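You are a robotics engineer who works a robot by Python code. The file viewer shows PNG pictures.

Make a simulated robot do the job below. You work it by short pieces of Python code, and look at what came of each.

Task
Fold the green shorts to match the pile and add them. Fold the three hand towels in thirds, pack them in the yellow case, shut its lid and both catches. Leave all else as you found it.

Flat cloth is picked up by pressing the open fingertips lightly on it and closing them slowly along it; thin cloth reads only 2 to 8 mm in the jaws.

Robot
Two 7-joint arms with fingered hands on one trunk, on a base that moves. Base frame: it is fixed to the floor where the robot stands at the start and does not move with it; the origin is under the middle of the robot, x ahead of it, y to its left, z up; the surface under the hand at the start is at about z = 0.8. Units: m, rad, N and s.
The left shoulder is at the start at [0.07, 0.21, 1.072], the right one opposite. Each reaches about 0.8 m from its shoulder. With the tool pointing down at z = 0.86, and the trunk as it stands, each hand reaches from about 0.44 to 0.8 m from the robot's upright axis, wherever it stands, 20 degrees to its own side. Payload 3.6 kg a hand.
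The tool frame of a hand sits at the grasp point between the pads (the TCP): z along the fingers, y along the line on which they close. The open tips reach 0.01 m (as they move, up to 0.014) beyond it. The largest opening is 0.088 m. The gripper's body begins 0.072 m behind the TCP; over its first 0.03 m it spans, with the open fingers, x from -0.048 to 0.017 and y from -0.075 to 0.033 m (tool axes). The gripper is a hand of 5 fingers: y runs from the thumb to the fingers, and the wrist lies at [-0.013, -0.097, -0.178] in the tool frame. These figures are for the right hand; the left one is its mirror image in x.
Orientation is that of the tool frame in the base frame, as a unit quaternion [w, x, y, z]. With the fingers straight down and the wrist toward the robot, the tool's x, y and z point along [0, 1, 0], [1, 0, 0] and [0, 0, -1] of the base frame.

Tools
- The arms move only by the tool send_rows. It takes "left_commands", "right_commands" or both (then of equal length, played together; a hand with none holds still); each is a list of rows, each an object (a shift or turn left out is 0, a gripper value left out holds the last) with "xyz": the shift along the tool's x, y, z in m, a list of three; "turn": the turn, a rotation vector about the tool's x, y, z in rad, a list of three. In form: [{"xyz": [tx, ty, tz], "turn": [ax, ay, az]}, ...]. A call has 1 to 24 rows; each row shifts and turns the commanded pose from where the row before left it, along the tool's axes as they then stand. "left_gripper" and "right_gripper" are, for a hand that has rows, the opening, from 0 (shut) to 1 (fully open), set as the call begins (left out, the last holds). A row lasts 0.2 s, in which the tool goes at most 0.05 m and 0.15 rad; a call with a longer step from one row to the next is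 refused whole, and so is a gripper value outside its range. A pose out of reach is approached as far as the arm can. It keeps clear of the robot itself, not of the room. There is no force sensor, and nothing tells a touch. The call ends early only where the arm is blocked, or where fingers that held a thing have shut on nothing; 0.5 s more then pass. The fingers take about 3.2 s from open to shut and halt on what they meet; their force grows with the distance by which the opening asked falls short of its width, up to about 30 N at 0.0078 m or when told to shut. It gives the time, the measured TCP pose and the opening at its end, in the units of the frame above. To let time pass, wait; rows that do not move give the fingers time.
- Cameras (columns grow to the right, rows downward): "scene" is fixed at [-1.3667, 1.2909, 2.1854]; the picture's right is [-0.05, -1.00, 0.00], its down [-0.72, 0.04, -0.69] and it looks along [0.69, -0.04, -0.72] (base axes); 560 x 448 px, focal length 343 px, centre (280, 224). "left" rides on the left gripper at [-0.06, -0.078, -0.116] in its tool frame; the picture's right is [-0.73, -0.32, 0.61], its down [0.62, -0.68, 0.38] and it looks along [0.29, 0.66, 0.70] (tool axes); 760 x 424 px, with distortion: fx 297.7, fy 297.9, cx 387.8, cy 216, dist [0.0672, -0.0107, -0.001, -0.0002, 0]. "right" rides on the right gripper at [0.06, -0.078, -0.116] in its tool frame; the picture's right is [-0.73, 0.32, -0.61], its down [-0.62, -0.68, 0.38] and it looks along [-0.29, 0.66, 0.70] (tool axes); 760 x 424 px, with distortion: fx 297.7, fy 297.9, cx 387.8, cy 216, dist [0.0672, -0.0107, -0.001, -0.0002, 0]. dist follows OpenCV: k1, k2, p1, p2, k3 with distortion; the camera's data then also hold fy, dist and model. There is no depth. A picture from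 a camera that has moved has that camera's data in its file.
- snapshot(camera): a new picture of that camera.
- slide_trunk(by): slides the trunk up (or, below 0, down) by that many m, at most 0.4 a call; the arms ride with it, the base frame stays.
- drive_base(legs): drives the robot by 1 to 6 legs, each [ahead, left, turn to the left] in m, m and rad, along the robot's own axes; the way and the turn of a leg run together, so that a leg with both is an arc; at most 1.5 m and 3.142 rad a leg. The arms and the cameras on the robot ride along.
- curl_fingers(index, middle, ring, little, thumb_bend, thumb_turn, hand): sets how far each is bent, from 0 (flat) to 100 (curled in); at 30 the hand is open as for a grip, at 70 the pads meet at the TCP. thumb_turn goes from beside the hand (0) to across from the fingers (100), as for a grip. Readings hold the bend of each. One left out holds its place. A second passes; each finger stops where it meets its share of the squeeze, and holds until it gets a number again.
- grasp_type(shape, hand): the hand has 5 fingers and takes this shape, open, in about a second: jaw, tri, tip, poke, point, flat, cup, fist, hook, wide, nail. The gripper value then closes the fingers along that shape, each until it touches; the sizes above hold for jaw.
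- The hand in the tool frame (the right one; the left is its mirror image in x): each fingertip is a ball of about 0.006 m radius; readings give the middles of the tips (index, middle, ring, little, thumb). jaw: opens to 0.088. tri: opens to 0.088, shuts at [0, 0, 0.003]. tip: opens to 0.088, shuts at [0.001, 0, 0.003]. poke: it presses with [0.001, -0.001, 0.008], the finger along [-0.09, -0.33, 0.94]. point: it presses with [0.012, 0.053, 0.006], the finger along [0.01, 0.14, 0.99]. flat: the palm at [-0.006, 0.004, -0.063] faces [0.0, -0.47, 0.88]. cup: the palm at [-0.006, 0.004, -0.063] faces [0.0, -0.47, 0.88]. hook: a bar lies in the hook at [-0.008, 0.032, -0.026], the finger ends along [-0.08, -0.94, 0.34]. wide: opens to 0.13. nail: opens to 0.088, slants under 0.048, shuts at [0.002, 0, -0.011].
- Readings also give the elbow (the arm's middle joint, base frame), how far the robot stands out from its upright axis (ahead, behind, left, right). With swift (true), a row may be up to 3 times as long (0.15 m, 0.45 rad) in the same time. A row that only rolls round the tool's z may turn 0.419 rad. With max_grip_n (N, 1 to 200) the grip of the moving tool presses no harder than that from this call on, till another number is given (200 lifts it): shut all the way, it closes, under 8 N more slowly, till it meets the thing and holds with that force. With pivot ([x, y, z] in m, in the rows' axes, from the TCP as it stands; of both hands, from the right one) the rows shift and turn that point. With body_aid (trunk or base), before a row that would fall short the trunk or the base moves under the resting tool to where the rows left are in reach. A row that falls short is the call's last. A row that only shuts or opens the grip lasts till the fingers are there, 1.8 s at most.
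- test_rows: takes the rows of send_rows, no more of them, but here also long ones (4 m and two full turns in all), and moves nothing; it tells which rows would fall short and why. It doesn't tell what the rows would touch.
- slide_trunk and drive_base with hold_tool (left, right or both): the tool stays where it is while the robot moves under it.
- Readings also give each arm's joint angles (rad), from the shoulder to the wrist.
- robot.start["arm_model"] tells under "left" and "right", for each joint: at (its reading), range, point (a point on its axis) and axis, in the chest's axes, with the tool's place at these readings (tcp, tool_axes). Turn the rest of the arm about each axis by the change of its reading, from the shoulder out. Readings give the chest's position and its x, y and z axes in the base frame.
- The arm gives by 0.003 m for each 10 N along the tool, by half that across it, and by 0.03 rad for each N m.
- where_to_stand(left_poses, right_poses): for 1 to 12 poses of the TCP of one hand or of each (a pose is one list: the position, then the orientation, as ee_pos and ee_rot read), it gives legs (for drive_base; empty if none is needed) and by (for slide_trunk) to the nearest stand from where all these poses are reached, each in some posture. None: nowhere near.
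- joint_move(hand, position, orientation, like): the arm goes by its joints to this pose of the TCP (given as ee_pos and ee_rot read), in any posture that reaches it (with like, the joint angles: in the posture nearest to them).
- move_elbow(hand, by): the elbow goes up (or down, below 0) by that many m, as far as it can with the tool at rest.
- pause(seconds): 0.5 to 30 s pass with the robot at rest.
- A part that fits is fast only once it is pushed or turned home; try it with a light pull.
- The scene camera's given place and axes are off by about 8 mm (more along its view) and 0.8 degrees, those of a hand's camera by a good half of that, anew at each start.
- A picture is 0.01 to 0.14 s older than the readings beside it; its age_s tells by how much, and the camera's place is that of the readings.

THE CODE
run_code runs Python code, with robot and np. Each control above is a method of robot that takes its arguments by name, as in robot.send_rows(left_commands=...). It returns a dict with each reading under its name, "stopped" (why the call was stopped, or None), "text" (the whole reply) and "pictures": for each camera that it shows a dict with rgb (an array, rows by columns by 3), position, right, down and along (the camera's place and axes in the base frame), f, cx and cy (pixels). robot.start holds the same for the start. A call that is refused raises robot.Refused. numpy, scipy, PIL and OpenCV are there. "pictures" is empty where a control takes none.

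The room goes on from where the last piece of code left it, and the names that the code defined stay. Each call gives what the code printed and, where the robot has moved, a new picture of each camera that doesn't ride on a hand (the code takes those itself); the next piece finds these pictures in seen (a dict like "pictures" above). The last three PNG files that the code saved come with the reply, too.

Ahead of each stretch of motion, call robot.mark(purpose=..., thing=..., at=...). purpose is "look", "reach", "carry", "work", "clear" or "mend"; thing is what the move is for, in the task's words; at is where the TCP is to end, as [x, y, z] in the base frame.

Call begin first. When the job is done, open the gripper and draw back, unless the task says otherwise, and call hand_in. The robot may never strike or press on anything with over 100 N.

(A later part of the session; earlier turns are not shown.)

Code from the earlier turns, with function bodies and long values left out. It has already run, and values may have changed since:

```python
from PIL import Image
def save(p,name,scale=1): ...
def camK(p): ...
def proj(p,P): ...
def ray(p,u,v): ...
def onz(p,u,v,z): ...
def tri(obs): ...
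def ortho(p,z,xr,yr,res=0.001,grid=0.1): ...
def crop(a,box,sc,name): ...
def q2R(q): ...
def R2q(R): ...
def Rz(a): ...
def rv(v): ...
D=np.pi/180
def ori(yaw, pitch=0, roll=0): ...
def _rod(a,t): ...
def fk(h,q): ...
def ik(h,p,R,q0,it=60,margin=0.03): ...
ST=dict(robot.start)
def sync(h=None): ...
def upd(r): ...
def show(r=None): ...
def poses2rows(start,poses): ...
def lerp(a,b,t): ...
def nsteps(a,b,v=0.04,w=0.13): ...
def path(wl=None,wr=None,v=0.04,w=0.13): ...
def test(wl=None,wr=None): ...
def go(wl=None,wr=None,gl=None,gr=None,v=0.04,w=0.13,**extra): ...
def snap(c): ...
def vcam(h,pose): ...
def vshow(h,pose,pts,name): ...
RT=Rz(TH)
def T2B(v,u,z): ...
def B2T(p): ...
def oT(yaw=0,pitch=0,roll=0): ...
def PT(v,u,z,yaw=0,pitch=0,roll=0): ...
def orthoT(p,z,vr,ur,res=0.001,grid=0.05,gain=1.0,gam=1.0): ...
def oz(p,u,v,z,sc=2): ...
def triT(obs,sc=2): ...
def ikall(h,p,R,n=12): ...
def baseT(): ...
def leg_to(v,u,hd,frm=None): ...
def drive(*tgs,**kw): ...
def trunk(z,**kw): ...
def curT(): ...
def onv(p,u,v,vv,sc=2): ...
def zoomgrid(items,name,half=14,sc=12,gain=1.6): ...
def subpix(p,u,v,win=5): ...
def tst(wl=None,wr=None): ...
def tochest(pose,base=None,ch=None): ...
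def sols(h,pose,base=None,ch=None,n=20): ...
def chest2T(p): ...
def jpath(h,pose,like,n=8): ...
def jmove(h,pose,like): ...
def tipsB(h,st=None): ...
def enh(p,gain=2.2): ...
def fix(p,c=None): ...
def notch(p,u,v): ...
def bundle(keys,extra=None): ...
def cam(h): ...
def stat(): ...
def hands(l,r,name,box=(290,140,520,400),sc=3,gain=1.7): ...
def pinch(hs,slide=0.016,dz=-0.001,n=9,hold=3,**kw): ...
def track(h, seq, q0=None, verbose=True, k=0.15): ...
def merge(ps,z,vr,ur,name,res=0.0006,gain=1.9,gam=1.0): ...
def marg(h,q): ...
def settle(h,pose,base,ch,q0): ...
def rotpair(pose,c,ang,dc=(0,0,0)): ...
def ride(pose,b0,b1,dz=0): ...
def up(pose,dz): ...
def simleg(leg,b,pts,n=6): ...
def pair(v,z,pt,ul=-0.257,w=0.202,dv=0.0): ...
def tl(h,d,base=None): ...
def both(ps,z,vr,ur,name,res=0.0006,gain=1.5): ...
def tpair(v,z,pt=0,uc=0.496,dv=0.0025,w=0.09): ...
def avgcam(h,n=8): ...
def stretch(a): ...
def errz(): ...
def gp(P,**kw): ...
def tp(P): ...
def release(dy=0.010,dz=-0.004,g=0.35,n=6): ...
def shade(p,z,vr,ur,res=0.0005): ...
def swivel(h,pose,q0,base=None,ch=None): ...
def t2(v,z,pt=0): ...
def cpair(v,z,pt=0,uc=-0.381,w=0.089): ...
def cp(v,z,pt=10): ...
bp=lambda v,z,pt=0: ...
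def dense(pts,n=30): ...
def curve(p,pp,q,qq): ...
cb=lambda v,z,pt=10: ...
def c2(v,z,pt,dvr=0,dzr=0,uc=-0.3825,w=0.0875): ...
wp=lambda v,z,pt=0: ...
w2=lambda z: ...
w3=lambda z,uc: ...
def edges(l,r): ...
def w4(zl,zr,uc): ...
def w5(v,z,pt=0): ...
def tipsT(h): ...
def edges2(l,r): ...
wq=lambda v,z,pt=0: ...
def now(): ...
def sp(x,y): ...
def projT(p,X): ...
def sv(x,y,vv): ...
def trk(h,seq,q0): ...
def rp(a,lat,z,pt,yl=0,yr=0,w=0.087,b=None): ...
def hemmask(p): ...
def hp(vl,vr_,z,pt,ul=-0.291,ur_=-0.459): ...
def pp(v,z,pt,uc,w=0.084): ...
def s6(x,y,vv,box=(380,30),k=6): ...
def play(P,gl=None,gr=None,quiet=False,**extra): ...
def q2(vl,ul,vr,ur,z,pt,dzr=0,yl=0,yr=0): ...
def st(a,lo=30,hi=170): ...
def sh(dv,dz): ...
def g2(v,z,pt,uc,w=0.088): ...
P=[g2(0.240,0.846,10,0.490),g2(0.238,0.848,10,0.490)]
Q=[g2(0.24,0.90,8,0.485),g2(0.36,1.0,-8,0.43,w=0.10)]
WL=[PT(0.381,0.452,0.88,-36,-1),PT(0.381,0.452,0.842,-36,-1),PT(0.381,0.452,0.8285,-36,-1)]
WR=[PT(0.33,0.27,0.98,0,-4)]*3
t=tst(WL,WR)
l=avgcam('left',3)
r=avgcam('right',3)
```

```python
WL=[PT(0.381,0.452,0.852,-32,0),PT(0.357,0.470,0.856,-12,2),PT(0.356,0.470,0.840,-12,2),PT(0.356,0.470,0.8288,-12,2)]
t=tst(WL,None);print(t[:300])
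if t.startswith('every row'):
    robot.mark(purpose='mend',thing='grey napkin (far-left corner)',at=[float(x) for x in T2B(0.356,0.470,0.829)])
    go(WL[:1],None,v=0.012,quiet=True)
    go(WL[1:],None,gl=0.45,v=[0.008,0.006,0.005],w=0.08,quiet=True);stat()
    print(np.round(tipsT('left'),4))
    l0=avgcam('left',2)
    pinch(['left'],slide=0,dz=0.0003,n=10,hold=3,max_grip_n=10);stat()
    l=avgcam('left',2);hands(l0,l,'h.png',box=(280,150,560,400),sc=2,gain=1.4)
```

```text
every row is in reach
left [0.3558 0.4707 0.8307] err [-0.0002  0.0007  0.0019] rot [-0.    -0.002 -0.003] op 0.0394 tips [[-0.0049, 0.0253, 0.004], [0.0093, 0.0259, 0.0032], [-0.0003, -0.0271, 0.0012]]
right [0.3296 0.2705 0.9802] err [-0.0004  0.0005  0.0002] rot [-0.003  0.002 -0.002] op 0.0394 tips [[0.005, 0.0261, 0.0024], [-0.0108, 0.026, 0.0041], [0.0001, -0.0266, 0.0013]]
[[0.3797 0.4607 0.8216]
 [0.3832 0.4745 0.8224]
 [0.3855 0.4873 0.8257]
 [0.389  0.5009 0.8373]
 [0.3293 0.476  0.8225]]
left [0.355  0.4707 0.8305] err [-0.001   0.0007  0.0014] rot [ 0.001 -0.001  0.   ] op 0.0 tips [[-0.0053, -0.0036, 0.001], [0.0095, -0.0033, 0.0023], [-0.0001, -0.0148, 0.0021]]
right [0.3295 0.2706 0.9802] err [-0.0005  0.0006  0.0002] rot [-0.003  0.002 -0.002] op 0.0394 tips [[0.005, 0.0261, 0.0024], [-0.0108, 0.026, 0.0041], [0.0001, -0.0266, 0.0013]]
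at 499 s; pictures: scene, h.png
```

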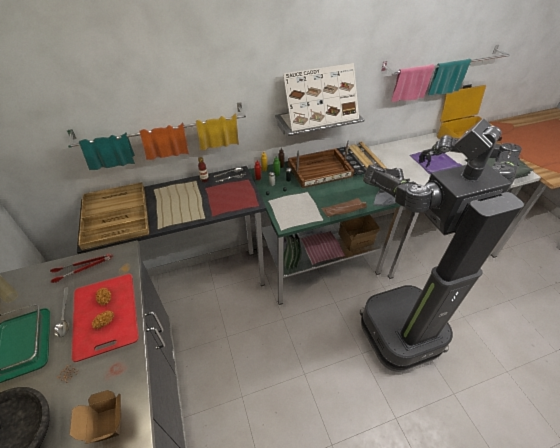

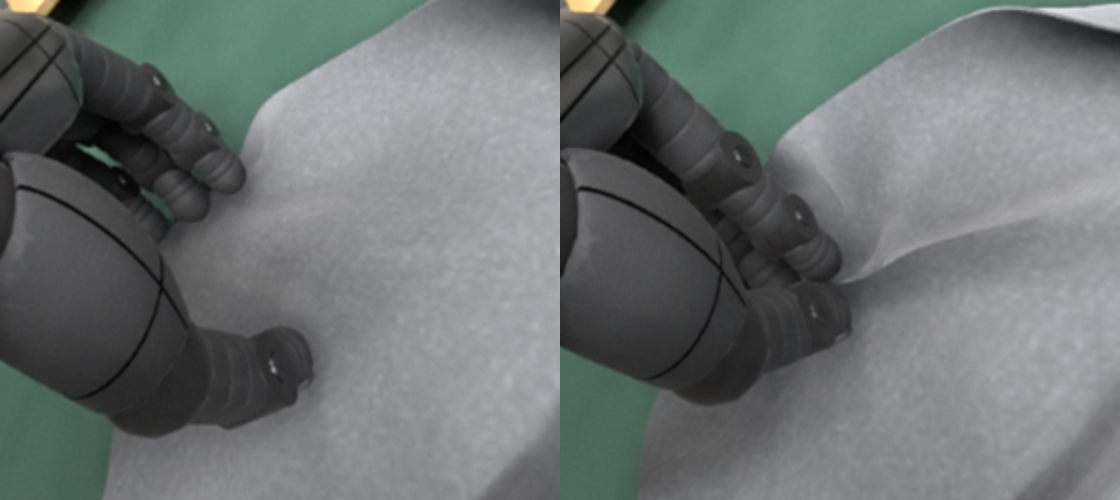

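```python
WL=[PT(0.358,0.472,0.85,-12,2),PT(0.39,0.52,0.905,-8,3),PT(0.435,0.585,0.89,-4,3),PT(0.448,0.600,0.86,-2,3)]
WR=[PT(0.33,0.27,0.98,0,-4),PT(0.34,0.29,0.97,0,-4),PT(0.36,0.33,0.95,0,-3),PT(0.365,0.34,0.94,0,-3)]
t=tst(WL,WR);print(t[:300])
if t.startswith('every row'):
    robot.mark(purpose='mend',thing='grey napkin (draw its far edge straight)',at=[float(x) for x in T2B(0.448,0.60,0.86)])
    go(WL,WR,v=[0.01,0.02,0.02,0.015],quiet=True);stat()
    l=avgcam('left',3);r=avgcam('right',3)
    Image.fromarray(np.vstack([enh(l,1.3),enh(r,1.1)])).resize((1140,1272),Image.BICUBIC).save('h.png')
    both([l,r],0.823,(0.2,0.52),(0.30,0.68),'o.png',res=0.0006,gain=1.2)
```

```text
every row is in reach
left [0.4492 0.6006 0.8591] err [ 0.0012  0.0006 -0.0009] rot [ 0.003 -0.002  0.   ] op 0.0 tips [[-0.0053, -0.0029, 0.0016], [0.0091, -0.003, 0.0024], [-0.0001, -0.0148, 0.0021]]
right [0.3649 0.3407 0.9405] err [-0.0001  0.0007  0.0005] rot [ 0.004 -0.002 -0.   ] op 0.0394 tips [[0.005, 0.0261, 0.0024], [-0.0108, 0.026, 0.0041], [0.0001, -0.0266, 0.0013]]
at 503 s; pictures: scene, h.png, o.png
```

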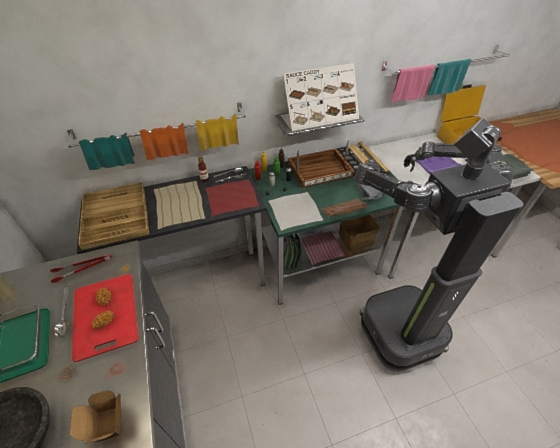

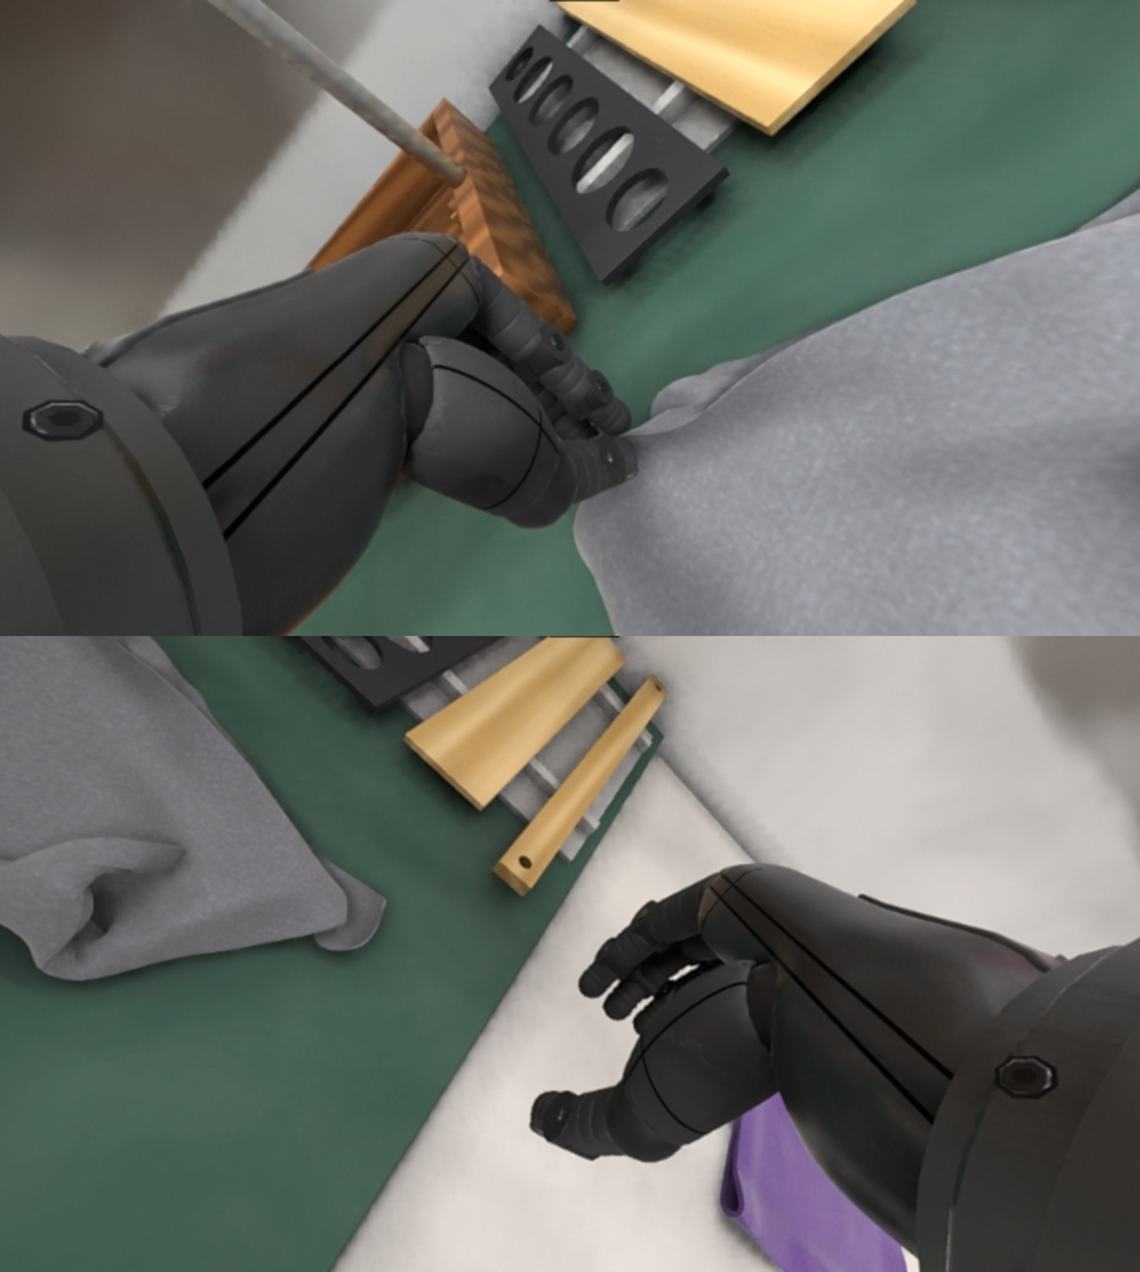

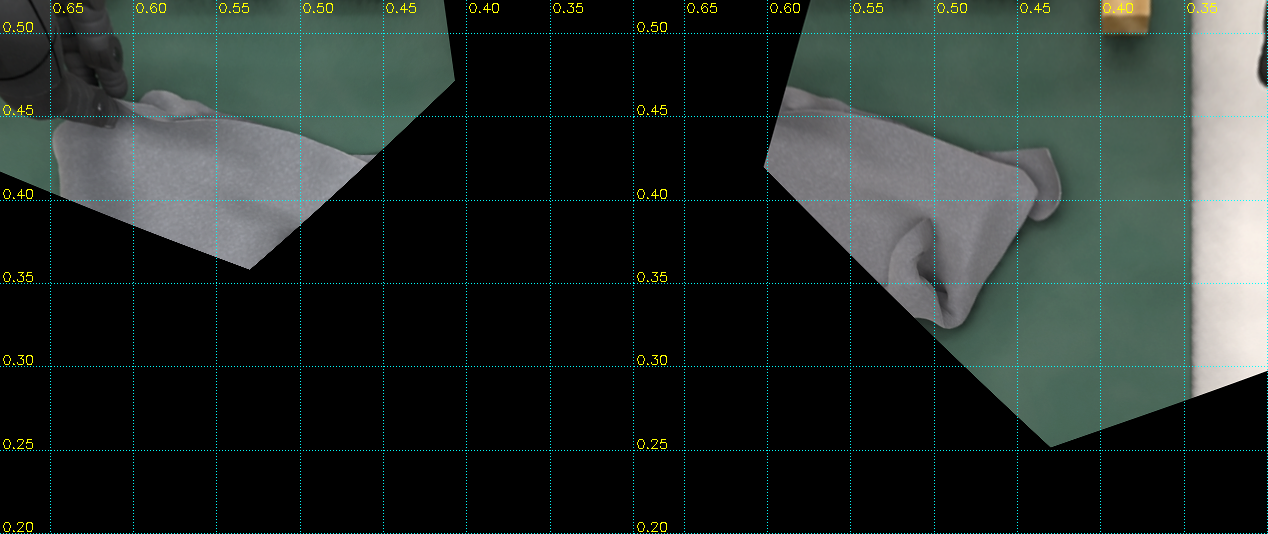

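```python
def PR(v,u,z,yaw=0,pitch=0,lean=0):
    # lean>0: fingers swing toward +u (left) about the T v axis, applied after pitch, before yaw
    R0=RT.T@oT(0,pitch,0)
    R=Rz(yaw*D)@rv(np.array([lean*D,0,0]))@R0
    return (T2B(v,u,z),RT@R)
print(np.round(RT.T@PR(0,0,0,0,0,60)[1],2))
WL=[PT(0.42,0.585,0.98,0,10),PT(0.385,0.575,1.19,0,28)]
WR=[PR(0.35,0.32,0.97,0,3,20),PR(0.33,0.33,1.0,0,10,50)]
S=[PT(0.39,0.575,1.225,0,30),PT(0.40,0.575,1.275,0,30),PT(0.365,0.575,1.155,0,30),PT(0.395,0.575,1.27,0,30),PT(0.385,0.575,1.22,0,30),PT(0.385,0.575,1.195,0,28),PT(0.385,0.575,1.19,0,28)]
t=tst(WL+S,WR+[WR[-1]]*len(S));print(t[:500])
```

```text
[[-0.    1.   -0.  ]
 [ 0.5  -0.    0.87]
 [ 0.87 -0.   -0.5 ]]
every row is in reach
at 503 s; pictures: scene
```

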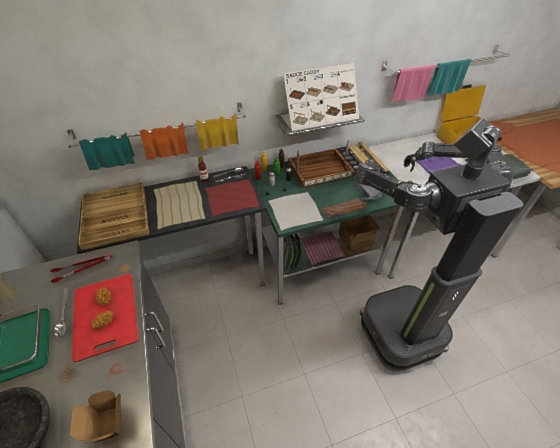

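```python
robot.mark(purpose='mend',thing='grey napkin (let it hang out)',at=[float(x) for x in T2B(0.385,0.575,1.19)])
go(WL,WR,v=[0.025,0.035],quiet=True);stat()
l=avgcam('left',2);r=avgcam('right',2)
Image.fromarray(np.vstack([enh(l,1.3),enh(r,1.5)])).resize((1140,1272),Image.BICUBIC).save('h.png')
ss=[snap('scene') for i in range(4)];a=np.mean([x['rgb'].astype(float) for x in ss],0).astype(np.uint8);crop(a,(280,80,460,240),6,'s.png')
```

```text
left [0.3857 0.5755 1.1889] err [ 0.0007  0.0005 -0.0011] rot [ 0.003 -0.004 -0.002] op 0.0 tips [[-0.0053, -0.0029, 0.0016], [0.0097, -0.0028, 0.0018], [-0.0001, -0.0148, 0.0021]]
right [0.3304 0.3304 1.    ] err [0.0004 0.0004 0.    ] rot [-0.001 -0.005  0.004] op 0.0394 tips [[0.005, 0.0261, 0.0024], [-0.0108, 0.026, 0.0041], [0.0001, -0.0266, 0.0013]]
at 508 s; pictures: scene, h.png, s.png
```

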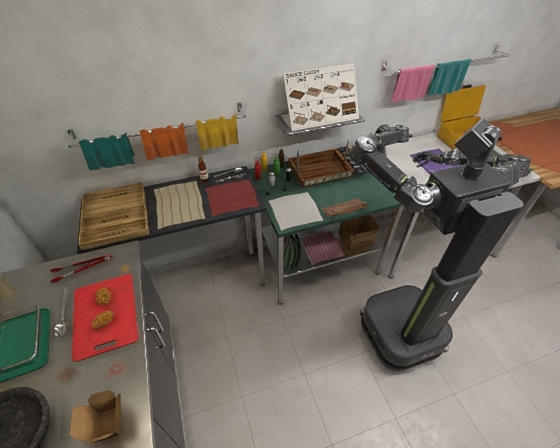

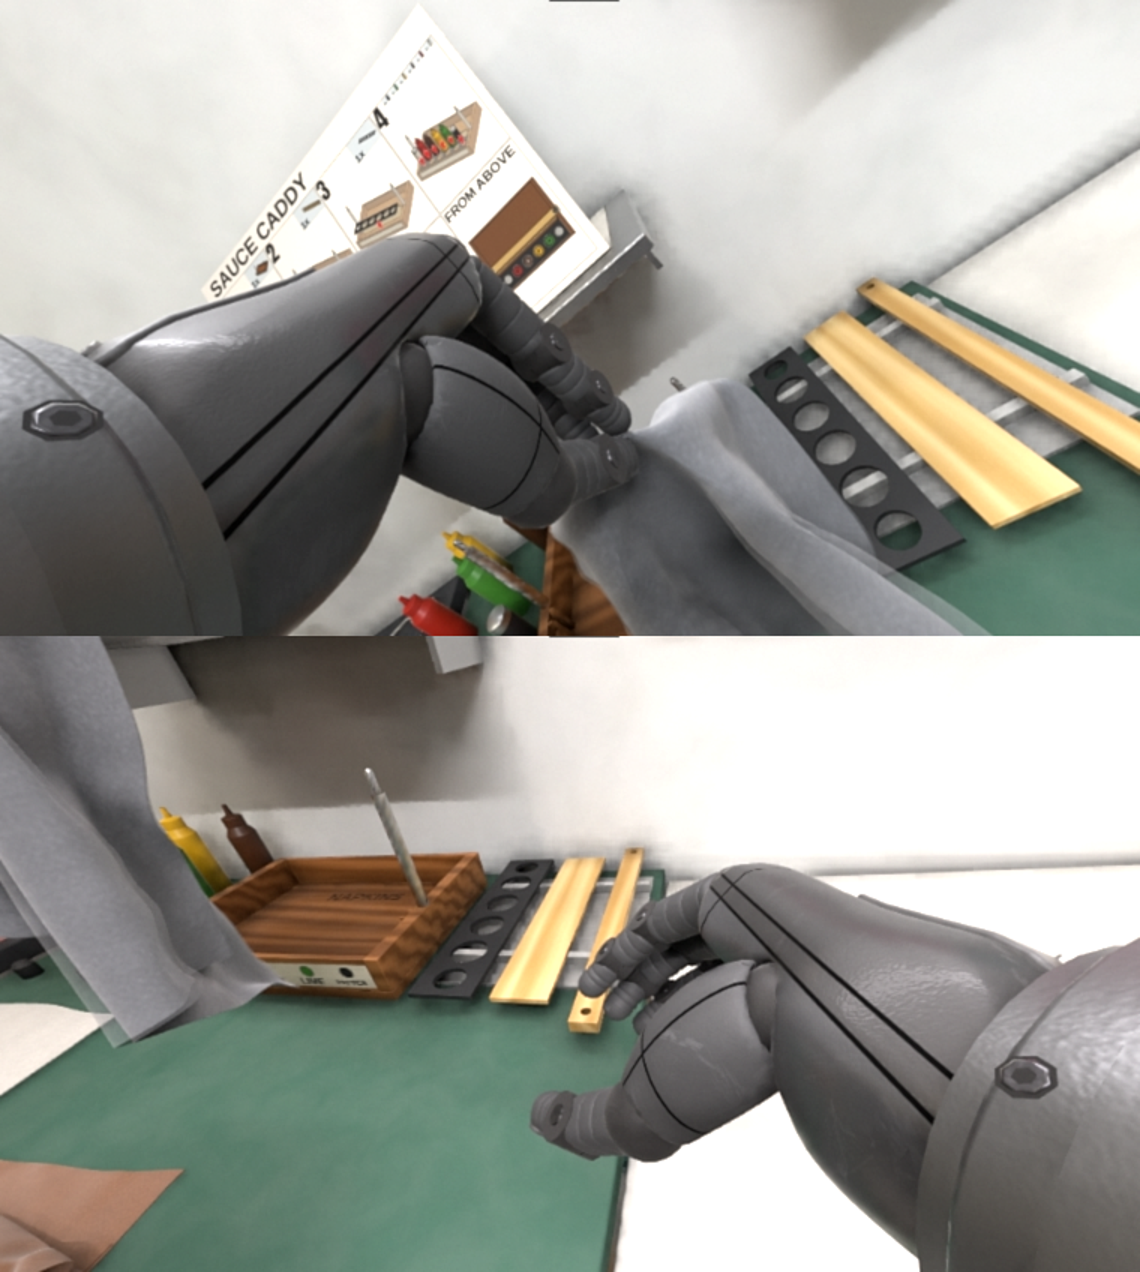

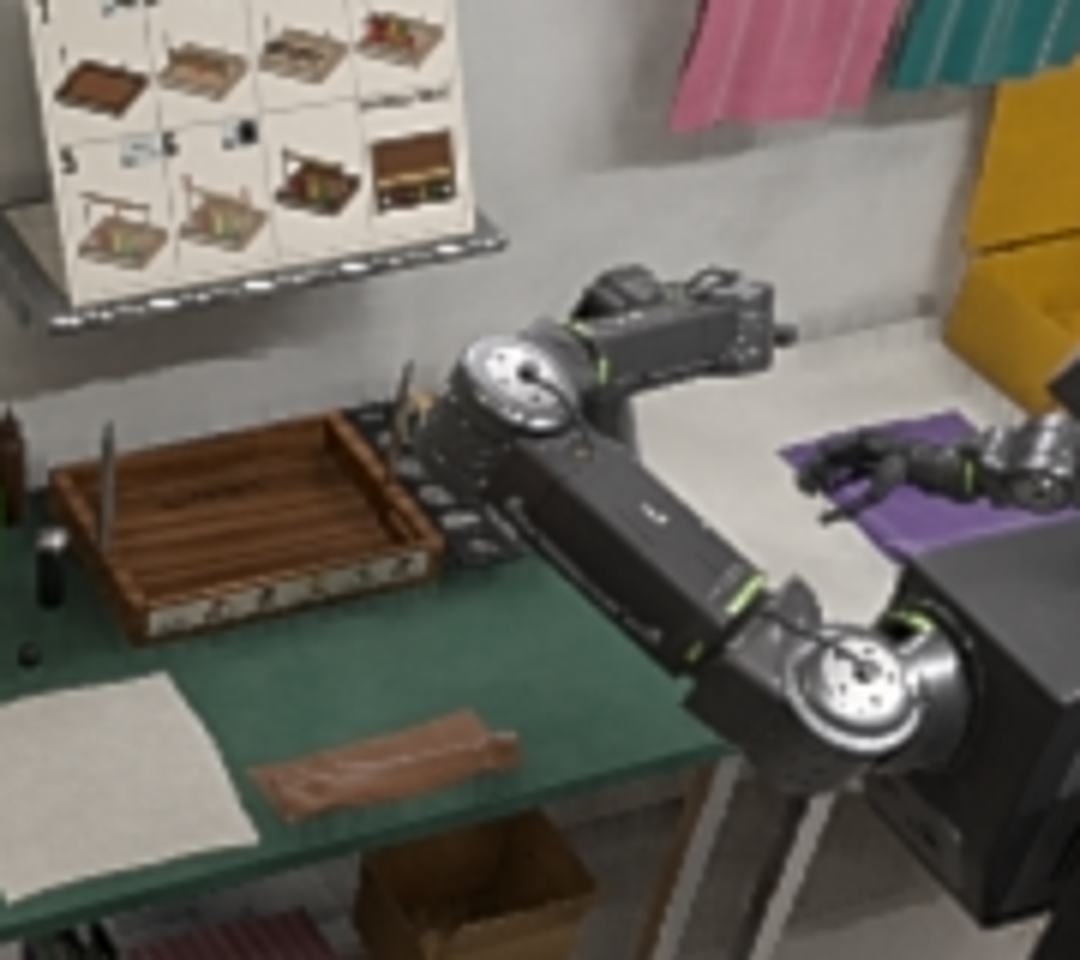

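```python
import time;time.sleep(2.0)
r0=cam('right');time.sleep(0.3);r1=cam('right');l=cam('left')
Image.fromarray(np.hstack([enh(r0,1.6)[:,:380],enh(r1,1.6)[:,:380]])).resize((1520,848),Image.BICUBIC).save('h.png')
Image.fromarray(enh(l,1.5)).resize((1520,848),Image.BICUBIC).save('l.png')
```

```text
at 508 s; pictures: h.png, l.png
```

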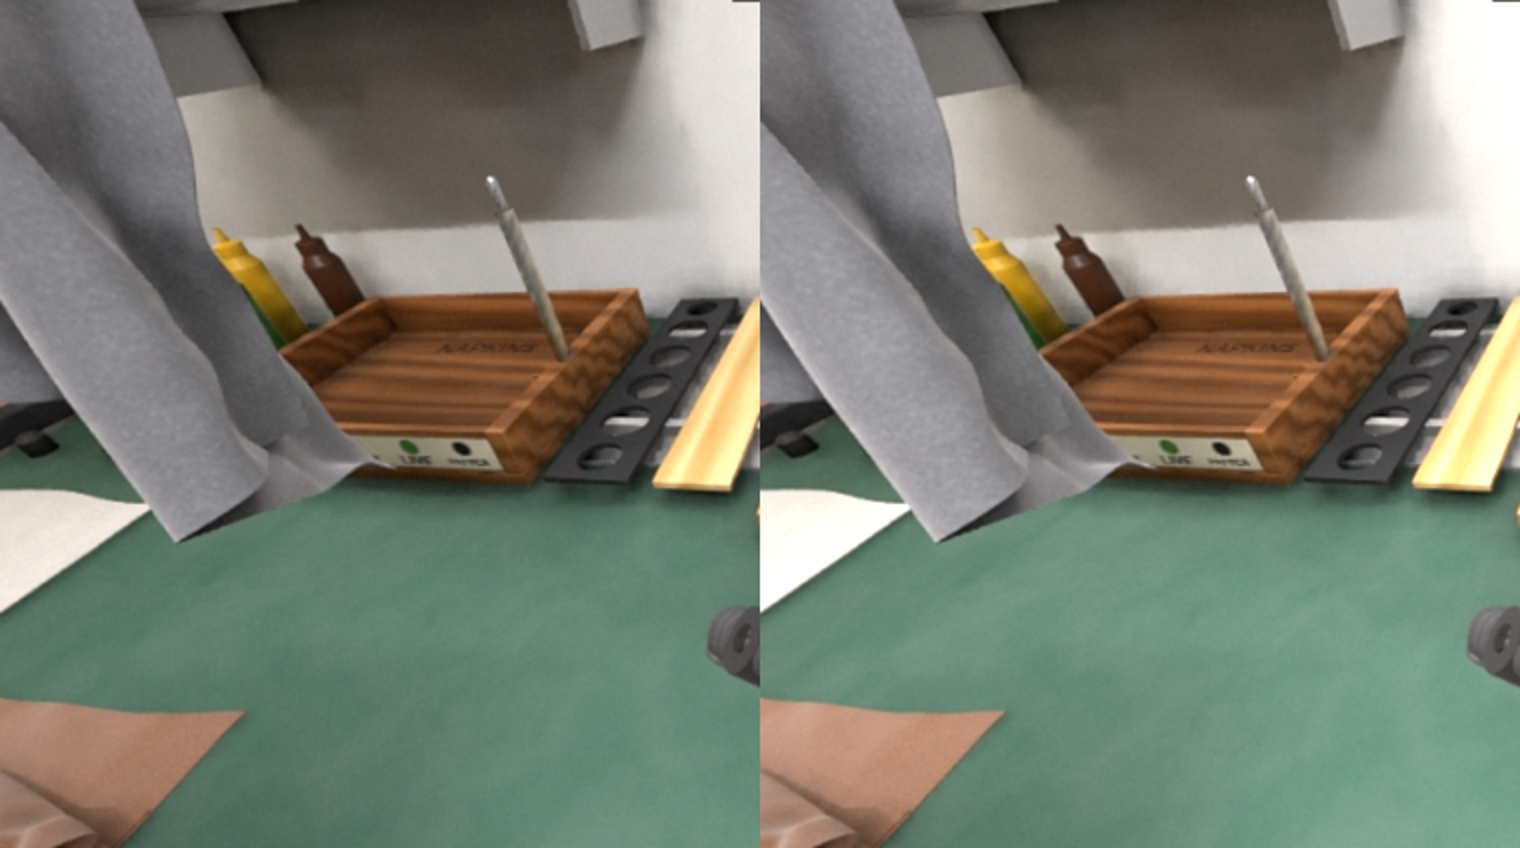

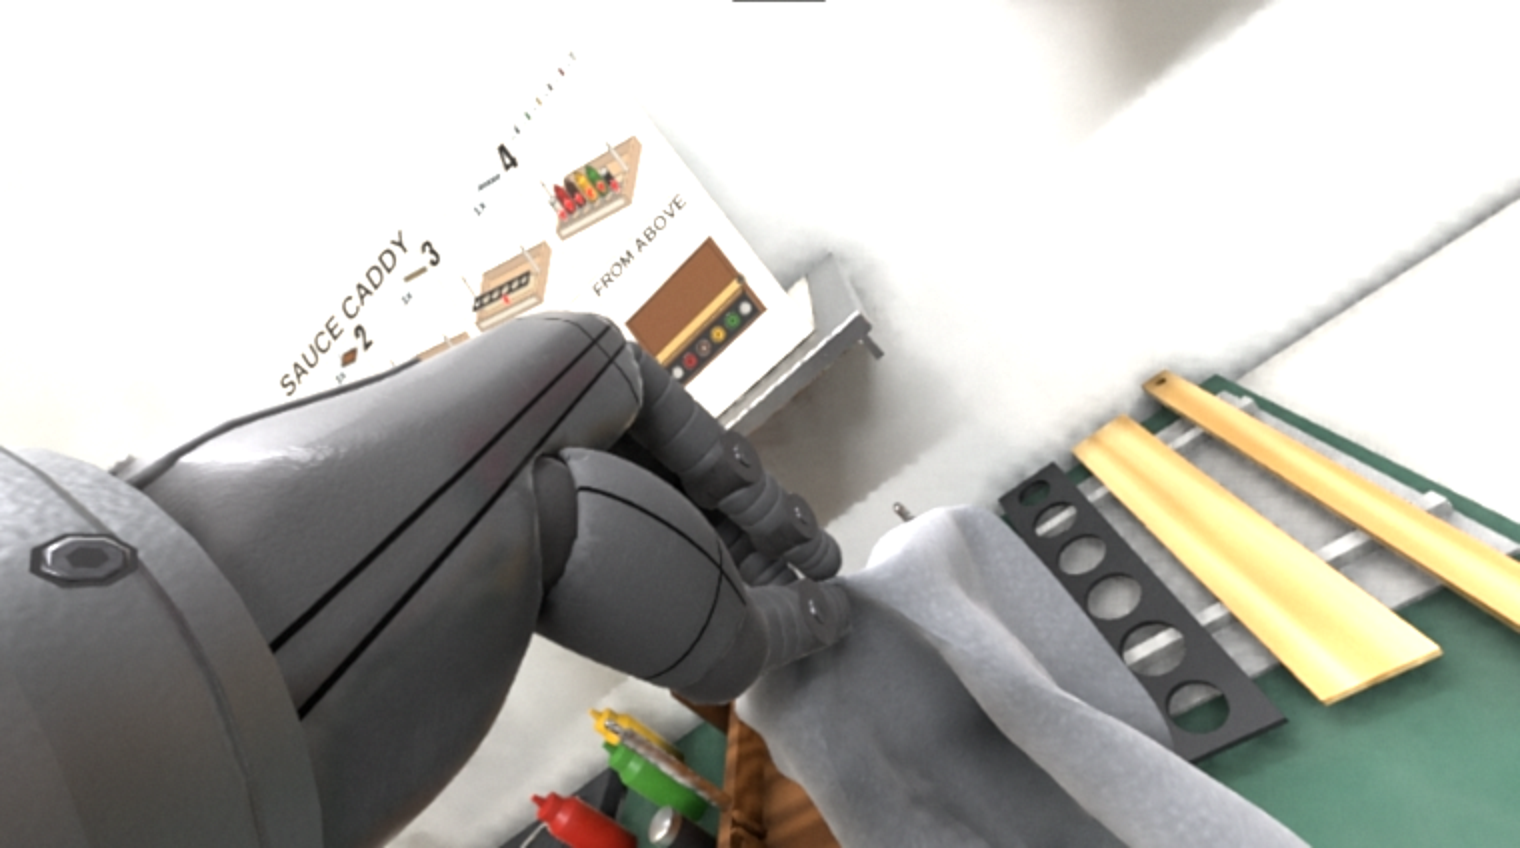

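```python
Pn=B2T(ST['left_ee_pos'])
def rayT(p,x,y,sc=2):
    c,d=ray(p,x/sc,y/sc);d=B2T(d);return B2T(c),d/np.linalg.norm(d)
print('cam',np.round(rayT(r1,0,0)[0],3))
for px in[(395,467),(178,541),(268,455),(130,0),(195,200),(265,330),(320,410),(360,447)]:
    c,d=rayT(r1,*px);s=(Pn-c)@d;print(px,'closest',np.round(c+s*d,3),round(np.linalg.norm(c+s*d-Pn),3),' at u=.52',np.round(c+d*(0.52-c[1])/d[1],3),' u=.56',np.round(c+d*(0.56-c[1])/d[1],3),' u=.60',np.round(c+d*(0.60-c[1])/d[1],3))
print()
for px in[(985,510),(1090,620),(1175,755),(1310,845),(830,845),(735,710)]:
    c,d=rayT(l,*px);print(px,[np.round(c+d*(z-c[2])/d[2],3) for z in(1.17,1.12,1.05,0.98,0.92)])
```

```text
cam [0.23  0.293 1.113]
(395, 467) closest [0.356 0.473 0.997] 0.219  at u=.52 [0.389 0.52  0.967]  u=.56 [0.417 0.56  0.942]  u=.60 [0.445 0.6   0.916]
(178, 541) closest [0.314 0.509 1.003] 0.21  at u=.52 [0.318 0.52  0.997]  u=.56 [0.334 0.56  0.977]  u=.60 [0.35  0.6   0.957]
(268, 455) closest [0.347 0.509 1.008] 0.196  at u=.52 [0.353 0.52  1.003]  u=.56 [0.375 0.56  0.984]  u=.60 [0.397 0.6   0.964]
(130, 0) closest [0.427 0.548 1.13 ] 0.077  at u=.52 [0.405 0.52  1.128]  u=.56 [0.436 0.56  1.131]  u=.60 [0.467 0.6   1.134]
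(195, 200) closest [0.404 0.546 1.076] 0.118  at u=.52 [0.386 0.52  1.08 ]  u=.56 [0.413 0.56  1.074]  u=.60 [0.441 0.6   1.068]
(265, 330) closest [0.383 0.527 1.036] 0.16  at u=.52 [0.379 0.52  1.038]  u=.56 [0.405 0.56  1.025]  u=.60 [0.431 0.6   1.012]
(320, 410) closest [0.367 0.504 1.013] 0.191  at u=.52 [0.377 0.52  1.006]  u=.56 [0.403 0.56  0.987]  u=.60 [0.429 0.6   0.968]
(360, 447) closest [0.359 0.488 1.003] 0.207  at u=.52 [0.381 0.52  0.984]  u=.56 [0.408 0.56  0.962]  u=.60 [0.435 0.6   0.939]

(985, 510) [array([0.383, 0.532, 1.17 ]), array([0.45 , 0.542, 1.12 ]), array([0.545, 0.555, 1.05 ]), array([0.64 , 0.569, 0.98 ]), array([0.721, 0.58 , 0.92 ])]
(1090, 620) [array([0.342, 0.527, 1.17 ]), array([0.387, 0.533, 1.12 ]), array([0.45 , 0.542, 1.05 ]), array([0.513, 0.551, 0.98 ]), array([0.567, 0.558, 0.92 ])]
(1175, 755) [array([0.318, 0.527, 1.17 ]), array([0.35 , 0.534, 1.12 ]), array([0.394, 0.543, 1.05 ]), array([0.438, 0.553, 0.98 ]), array([0.476, 0.561, 0.92 ])]
(1310, 845) [array([0.305, 0.521, 1.17 ]), array([0.329, 0.524, 1.12 ]), array([0.363, 0.528, 1.05 ]), array([0.396, 0.533, 0.98 ]), array([0.425, 0.536, 0.92 ])]
(830, 845) [array([0.33 , 0.586, 1.17 ]), array([0.368, 0.626, 1.12 ]), array([0.421, 0.682, 1.05 ]), array([0.475, 0.737, 0.98 ]), array([0.52 , 0.785, 0.92 ])]
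(735, 710) [array([0.374, 0.615, 1.17 ]), array([0.437, 0.67 , 1.12 ]), array([0.525, 0.748, 1.05 ]), array([0.613, 0.826, 0.98 ]), array([0.689, 0.893, 0.92 ])]
at 508 s; pictures: none, as the robot has not moved
```

```python
WR=[PR(0.385,0.435,0.995,0,5,72)]
t=tst(None,WR+[PR(0.39,0.545,1.0,0,5,72)]);print(t[:500])
if t.startswith('every row'):
    robot.mark(purpose='mend',thing='grey napkin (far-right corner)',at=[float(x) for x in T2B(0.39,0.54,1.0)])
    go(None,WR,gr=0.40,v=0.025,quiet=True);stat()
    r2=cam('right');l2=cam('left')
    Image.fromarray(enh(r2,1.6)).resize((1520,848),Image.BICUBIC).save('h.png')
```

```text
every row is in reach
left [0.3852 0.5757 1.1893] err [ 0.0002  0.0007 -0.0007] rot [ 0.003 -0.004 -0.002] op 0.0 tips [[-0.0053, -0.0029, 0.0016], [0.0097, -0.0028, 0.0018], [-0.0001, -0.0148, 0.0021]]
right [0.3854 0.4355 0.9956] err [0.0004 0.0005 0.0006] rot [-0.002  0.    -0.003] op 0.0349 tips [[0.0055, 0.0233, 0.0029], [-0.01, 0.0245, 0.0037], [0.0004, -0.0239, 0.0028]]
at 511 s; pictures: scene, h.png
```

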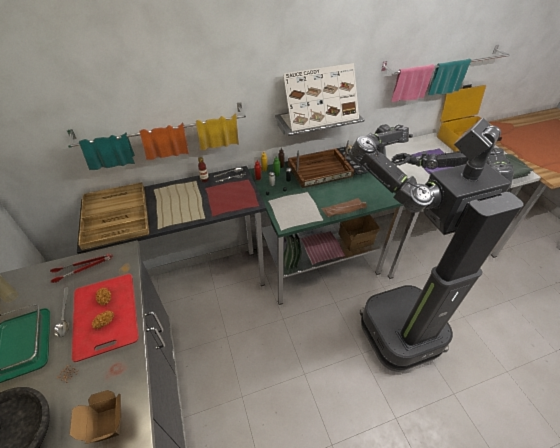

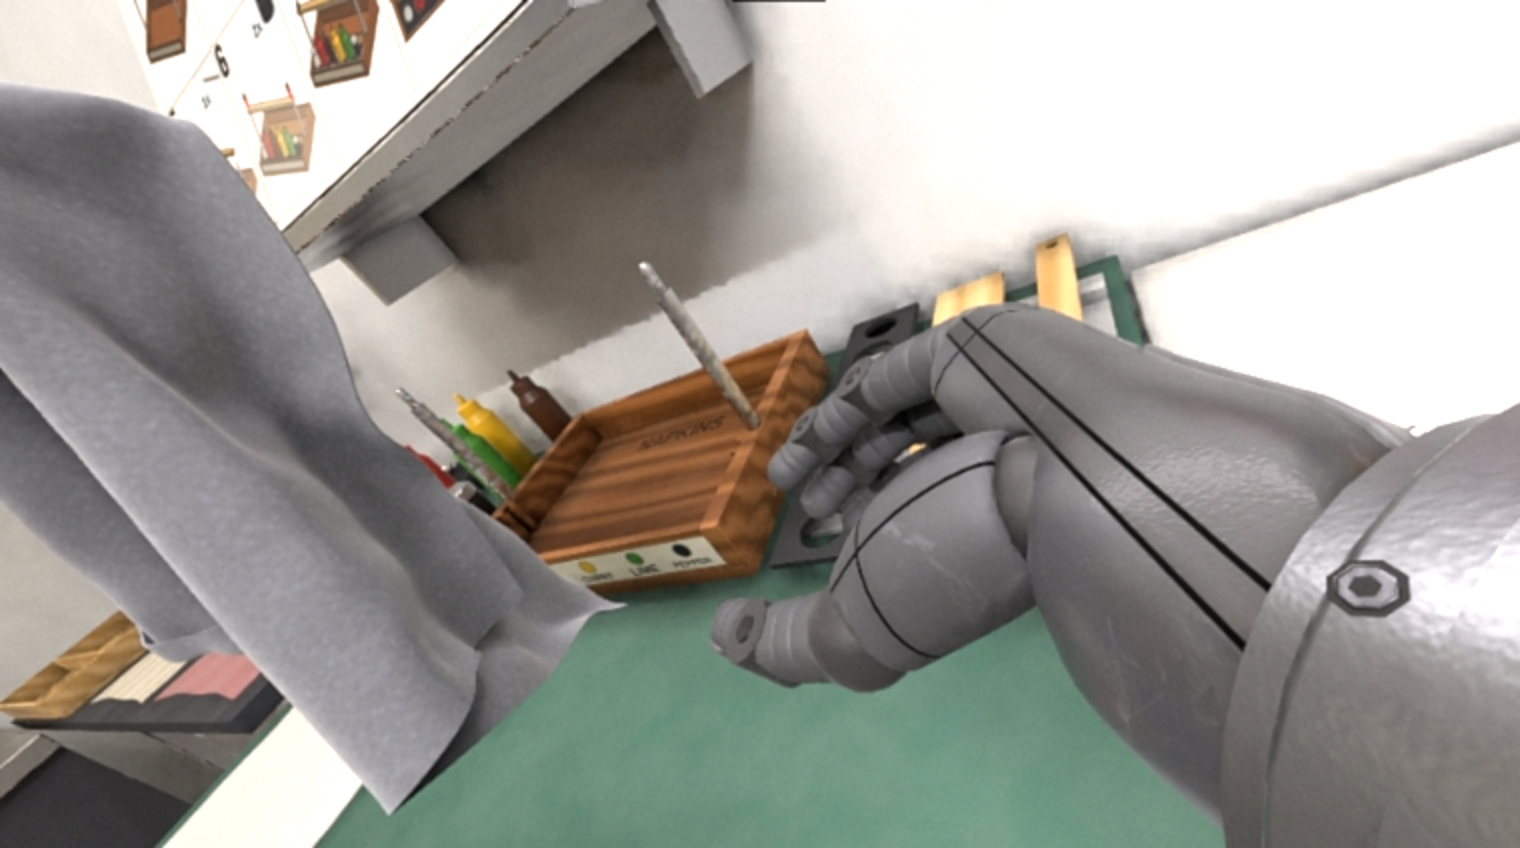

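```python
for nm,a,b in[('tip',(395,467),(627,605)),('pleat low',(178,541),(390,813)),('valley',(268,455),(478,650)),('edge kink',(205,245),(372,425)),('crease',(290,440),(520,598))]:
    X,e=triT([(r1,*a),(r2,*b)]);print(nm,X,np.round(e,4),round(np.linalg.norm(X-Pn),3))
# far edge points: intersect rays of r2 with the silhouette of r1
sil=np.array([(130,0),(160,70),(185,130),(197,200),(205,245),(245,290),(280,350),(320,405),(360,447),(395,467)],float)
sil=np.vstack([np.linspace(sil[i],sil[i+1],20) for i in range(len(sil)-1)])
for b in[(300,260),(350,370),(410,450),(470,505),(520,535),(565,580),(600,598)]:
    best=min(((np.max(triT([(r1,*a),(r2,*b)])[1]),tuple(a)) for a in sil),key=lambda x:x[0])
    print(b,np.round(best[1]),triT([(r1,*best[1]),(r2,*b)]))
```

```text
tip [0.4192 0.5633 0.9393] [0.0004 0.0004] 0.252
pleat low [0.3156 0.5135 1.0021] [0.0013 0.0013] 0.209
valley [0.3557 0.5249 1.0022] [0.0013 0.0013] 0.196
edge kink [0.3854 0.5289 1.066 ] [0.0001 0.0001] 0.131
crease [0.4081 0.5993 0.9652] [0.0007 0.0007] 0.226
(300, 260) [168.  89.] (array([0.4071, 0.5305, 1.1073]), [0.0001, 0.0001])
(350, 370) [196. 193.] (array([0.3925, 0.5279, 1.0801]), [0.0002, 0.0002])
(410, 450) [232. 276.] (array([0.3896, 0.5334, 1.0539]), [0.0001, 0.0001])
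(470, 505) [273. 337.] (array([0.3947, 0.5436, 1.0272]), [0.0001, 0.0001])
(520, 535) [303. 382.] (array([0.422 , 0.5864, 0.9893]), [0.0001, 0.0001])
(565, 580) [343. 429.] (array([0.4076, 0.5619, 0.9725]), [0.0001, 0.0001])
(600, 598) [373. 454.] (array([0.4132, 0.5634, 0.9528]), [0.0001, 0.0001])
at 511 s; pictures: none, as the robot has not moved
```

```python
r2=avgcam('right',10)
a=r2['rgb'].astype(float).mean(2)
a=np.clip((a-45)*255/75,0,255).astype(np.uint8)
crop(a,(130,170,340,420),5,'a.png')
```

```text
at 512 s; pictures: a.png
```

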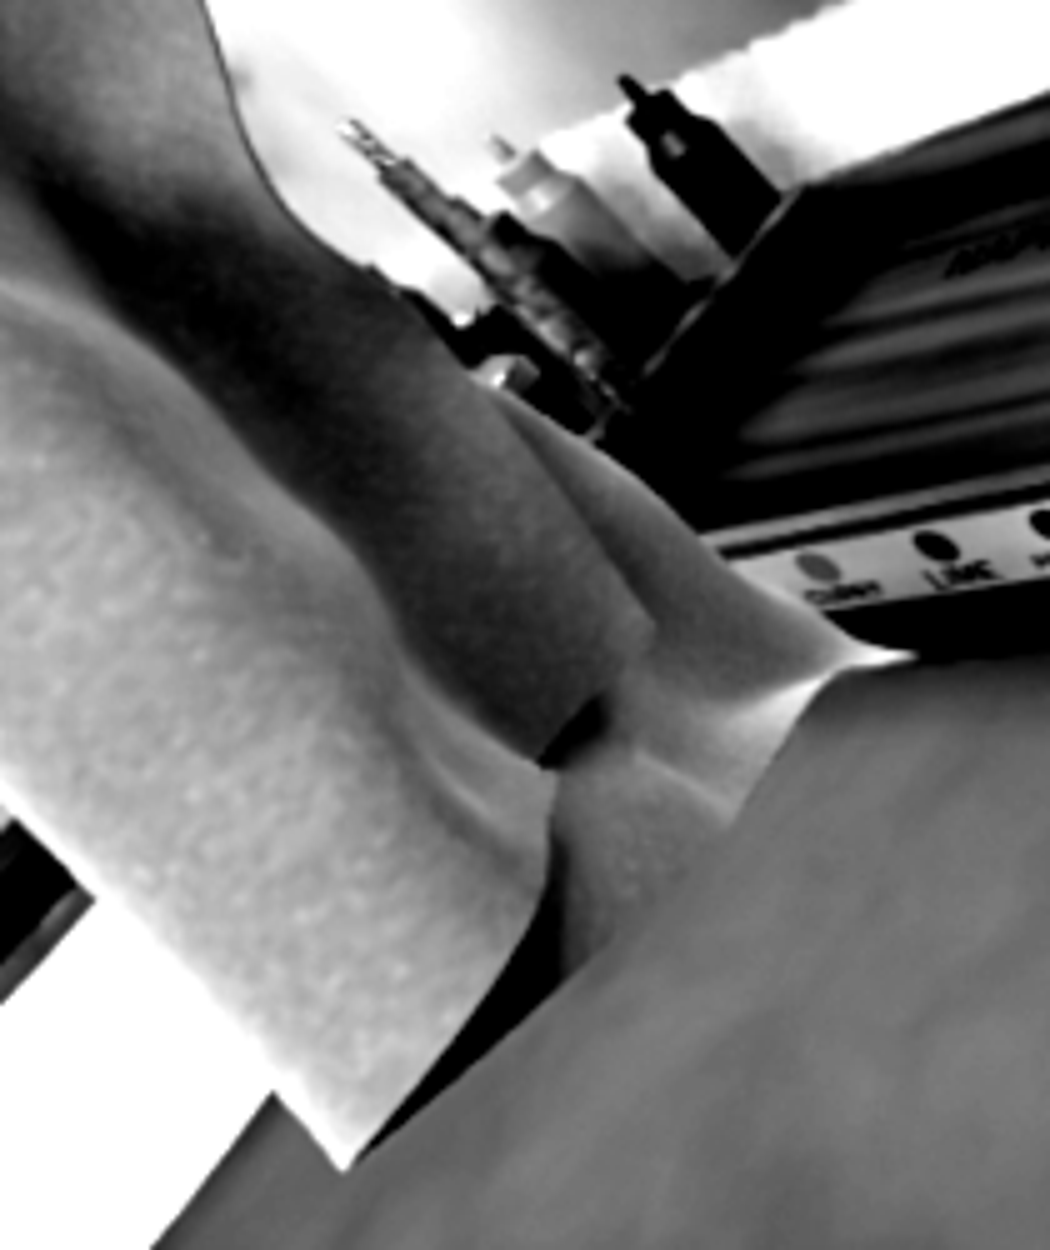

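```python
c,d=rayT(r2,523,593)
for uu in(0.53,0.54,0.55,0.56,0.57):
    X=c+d*(uu-c[1])/d[1];print(np.round(X,3),round(np.linalg.norm(X-Pn),3))
X,e=triT([(r1,290,437),(r2,523,593)]);print(X,e)
for yl,yr in[(-85,18),(-70,33),(-95,8)]:
    WL=[PT(0.40,0.575,1.19,yl/2,28),PT(0.42,0.575,1.19,yl,28)]
    WR=[PR(0.40,0.45,1.01,yr/2,5,75),PR(0.41,0.47,1.025,yr,5,80),PR(0.385,0.585,1.025,yr,5,80)]
    print(yl,yr,tst(WL+WL[-1:],WR)[:330],'\n')
a=r1['rgb'].astype(float).mean(2);a=np.clip((a-45)*255/75,0,255).astype(np.uint8);crop(a,(60,110,220,290),6,'a.png')
```

```text
[0.378 0.53  1.   ] 0.194
[0.382 0.54  0.995] 0.197
[0.387 0.55  0.99 ] 0.2
[0.392 0.56  0.985] 0.204
[0.397 0.57  0.98 ] 0.209
[0.4152 0.6096 0.9609] [0.0002, 0.0002]
-85 18 every row is in reach 

-70 33 every row is in reach 

-95 8 left hand would fall short: row 3 (row 3: joint 5, 6 at its end (1 is at the shoulder); short by 0.003 m and 0.017 rad; the last pose is in reach with the trunk moved by 0.05 m; with body_aid the robot looks for a place from which the rows are in reach)
at 512 s; pictures: scene, a.png
```

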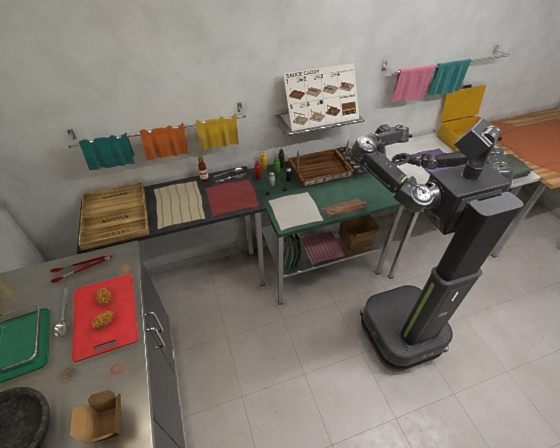

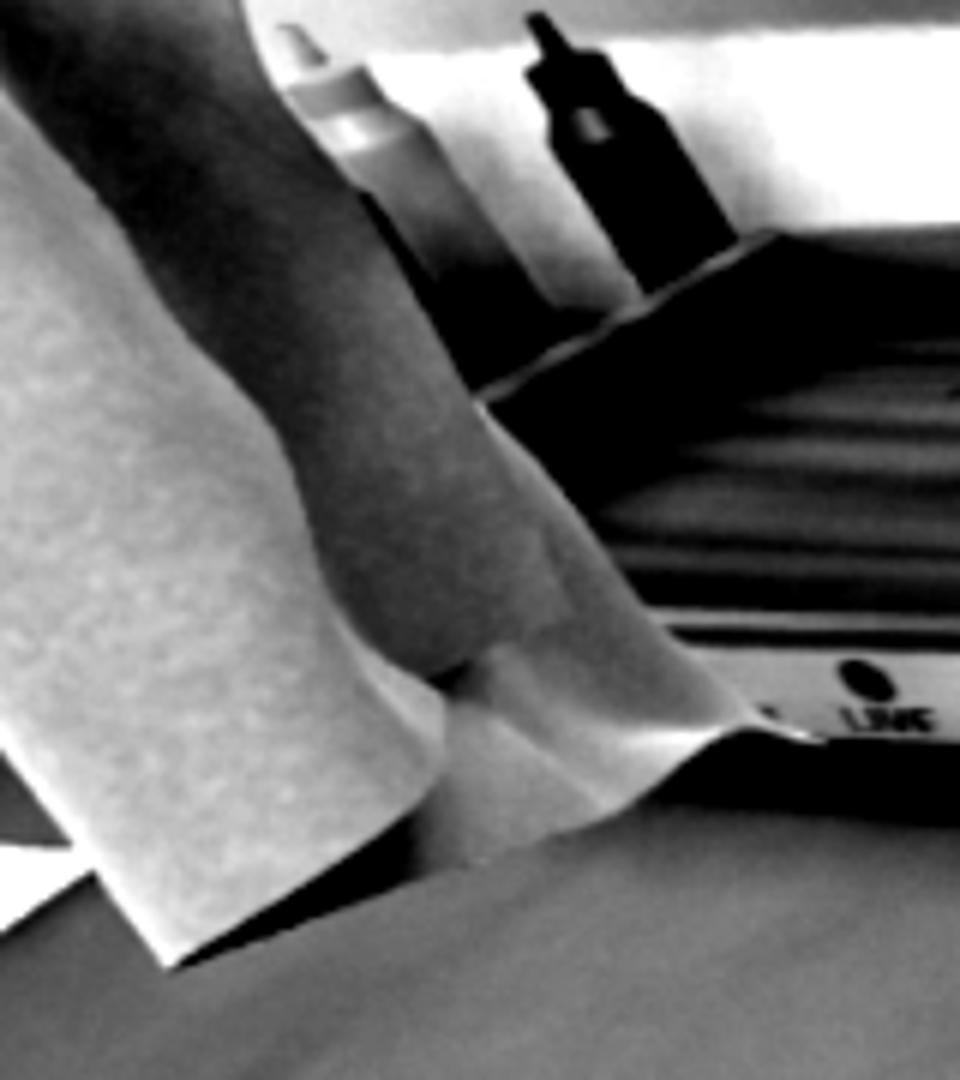

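```python
X,e=triT([(r1,311,426),(r2,523,593)]);print(X,e,X-Pn)
WL=[PT(0.40,0.577,1.19,-38,28),PT(0.42,0.58,1.19,-75,28)]
WR=[PR(0.395,0.445,1.005,10,5,76),PR(0.405,0.47,1.02,20,5,80)]
t=tst(WL,WR);print(t[:200])
if t.startswith('every row'):
    robot.mark(purpose='mend',thing='grey napkin (far-right corner)',at=[float(x) for x in T2B(0.405,0.47,1.02)])
    go(WL,WR,v=0.02,w=0.10,quiet=True);stat()
    robot.pause(seconds=1.0)
    r3=avgcam('right',4);l3=avgcam('left',4)
    Image.fromarray(enh(r3,1.6)).resize((1520,848),Image.BICUBIC).save('h.png')
    Image.fromarray(enh(l3,1.4)).resize((1520,848),Image.BICUBIC).save('l.png')
```

```text
[0.3814 0.5373 0.9953] [0.001, 0.001] [-0.00431103 -0.03815214 -0.1936    ]
every row is in reach
left [0.4205 0.5818 1.1896] err [ 0.0005  0.0018 -0.0004] rot [-0.002 -0.004 -0.001] op 0.0 tips [[-0.0046, -0.0033, 0.002], [0.0094, -0.0021, 0.0031], [-0.0001, -0.0148, 0.0021]]
right [0.4049 0.4711 1.0204] err [-0.0001  0.0011  0.0004] rot [ 0.    -0.004  0.003] op 0.0349 tips [[0.0055, 0.0233, 0.0029], [-0.01, 0.0245, 0.0037], [0.0004, -0.0239, 0.0028]]
at 518 s; pictures: scene, h.png, l.png
```

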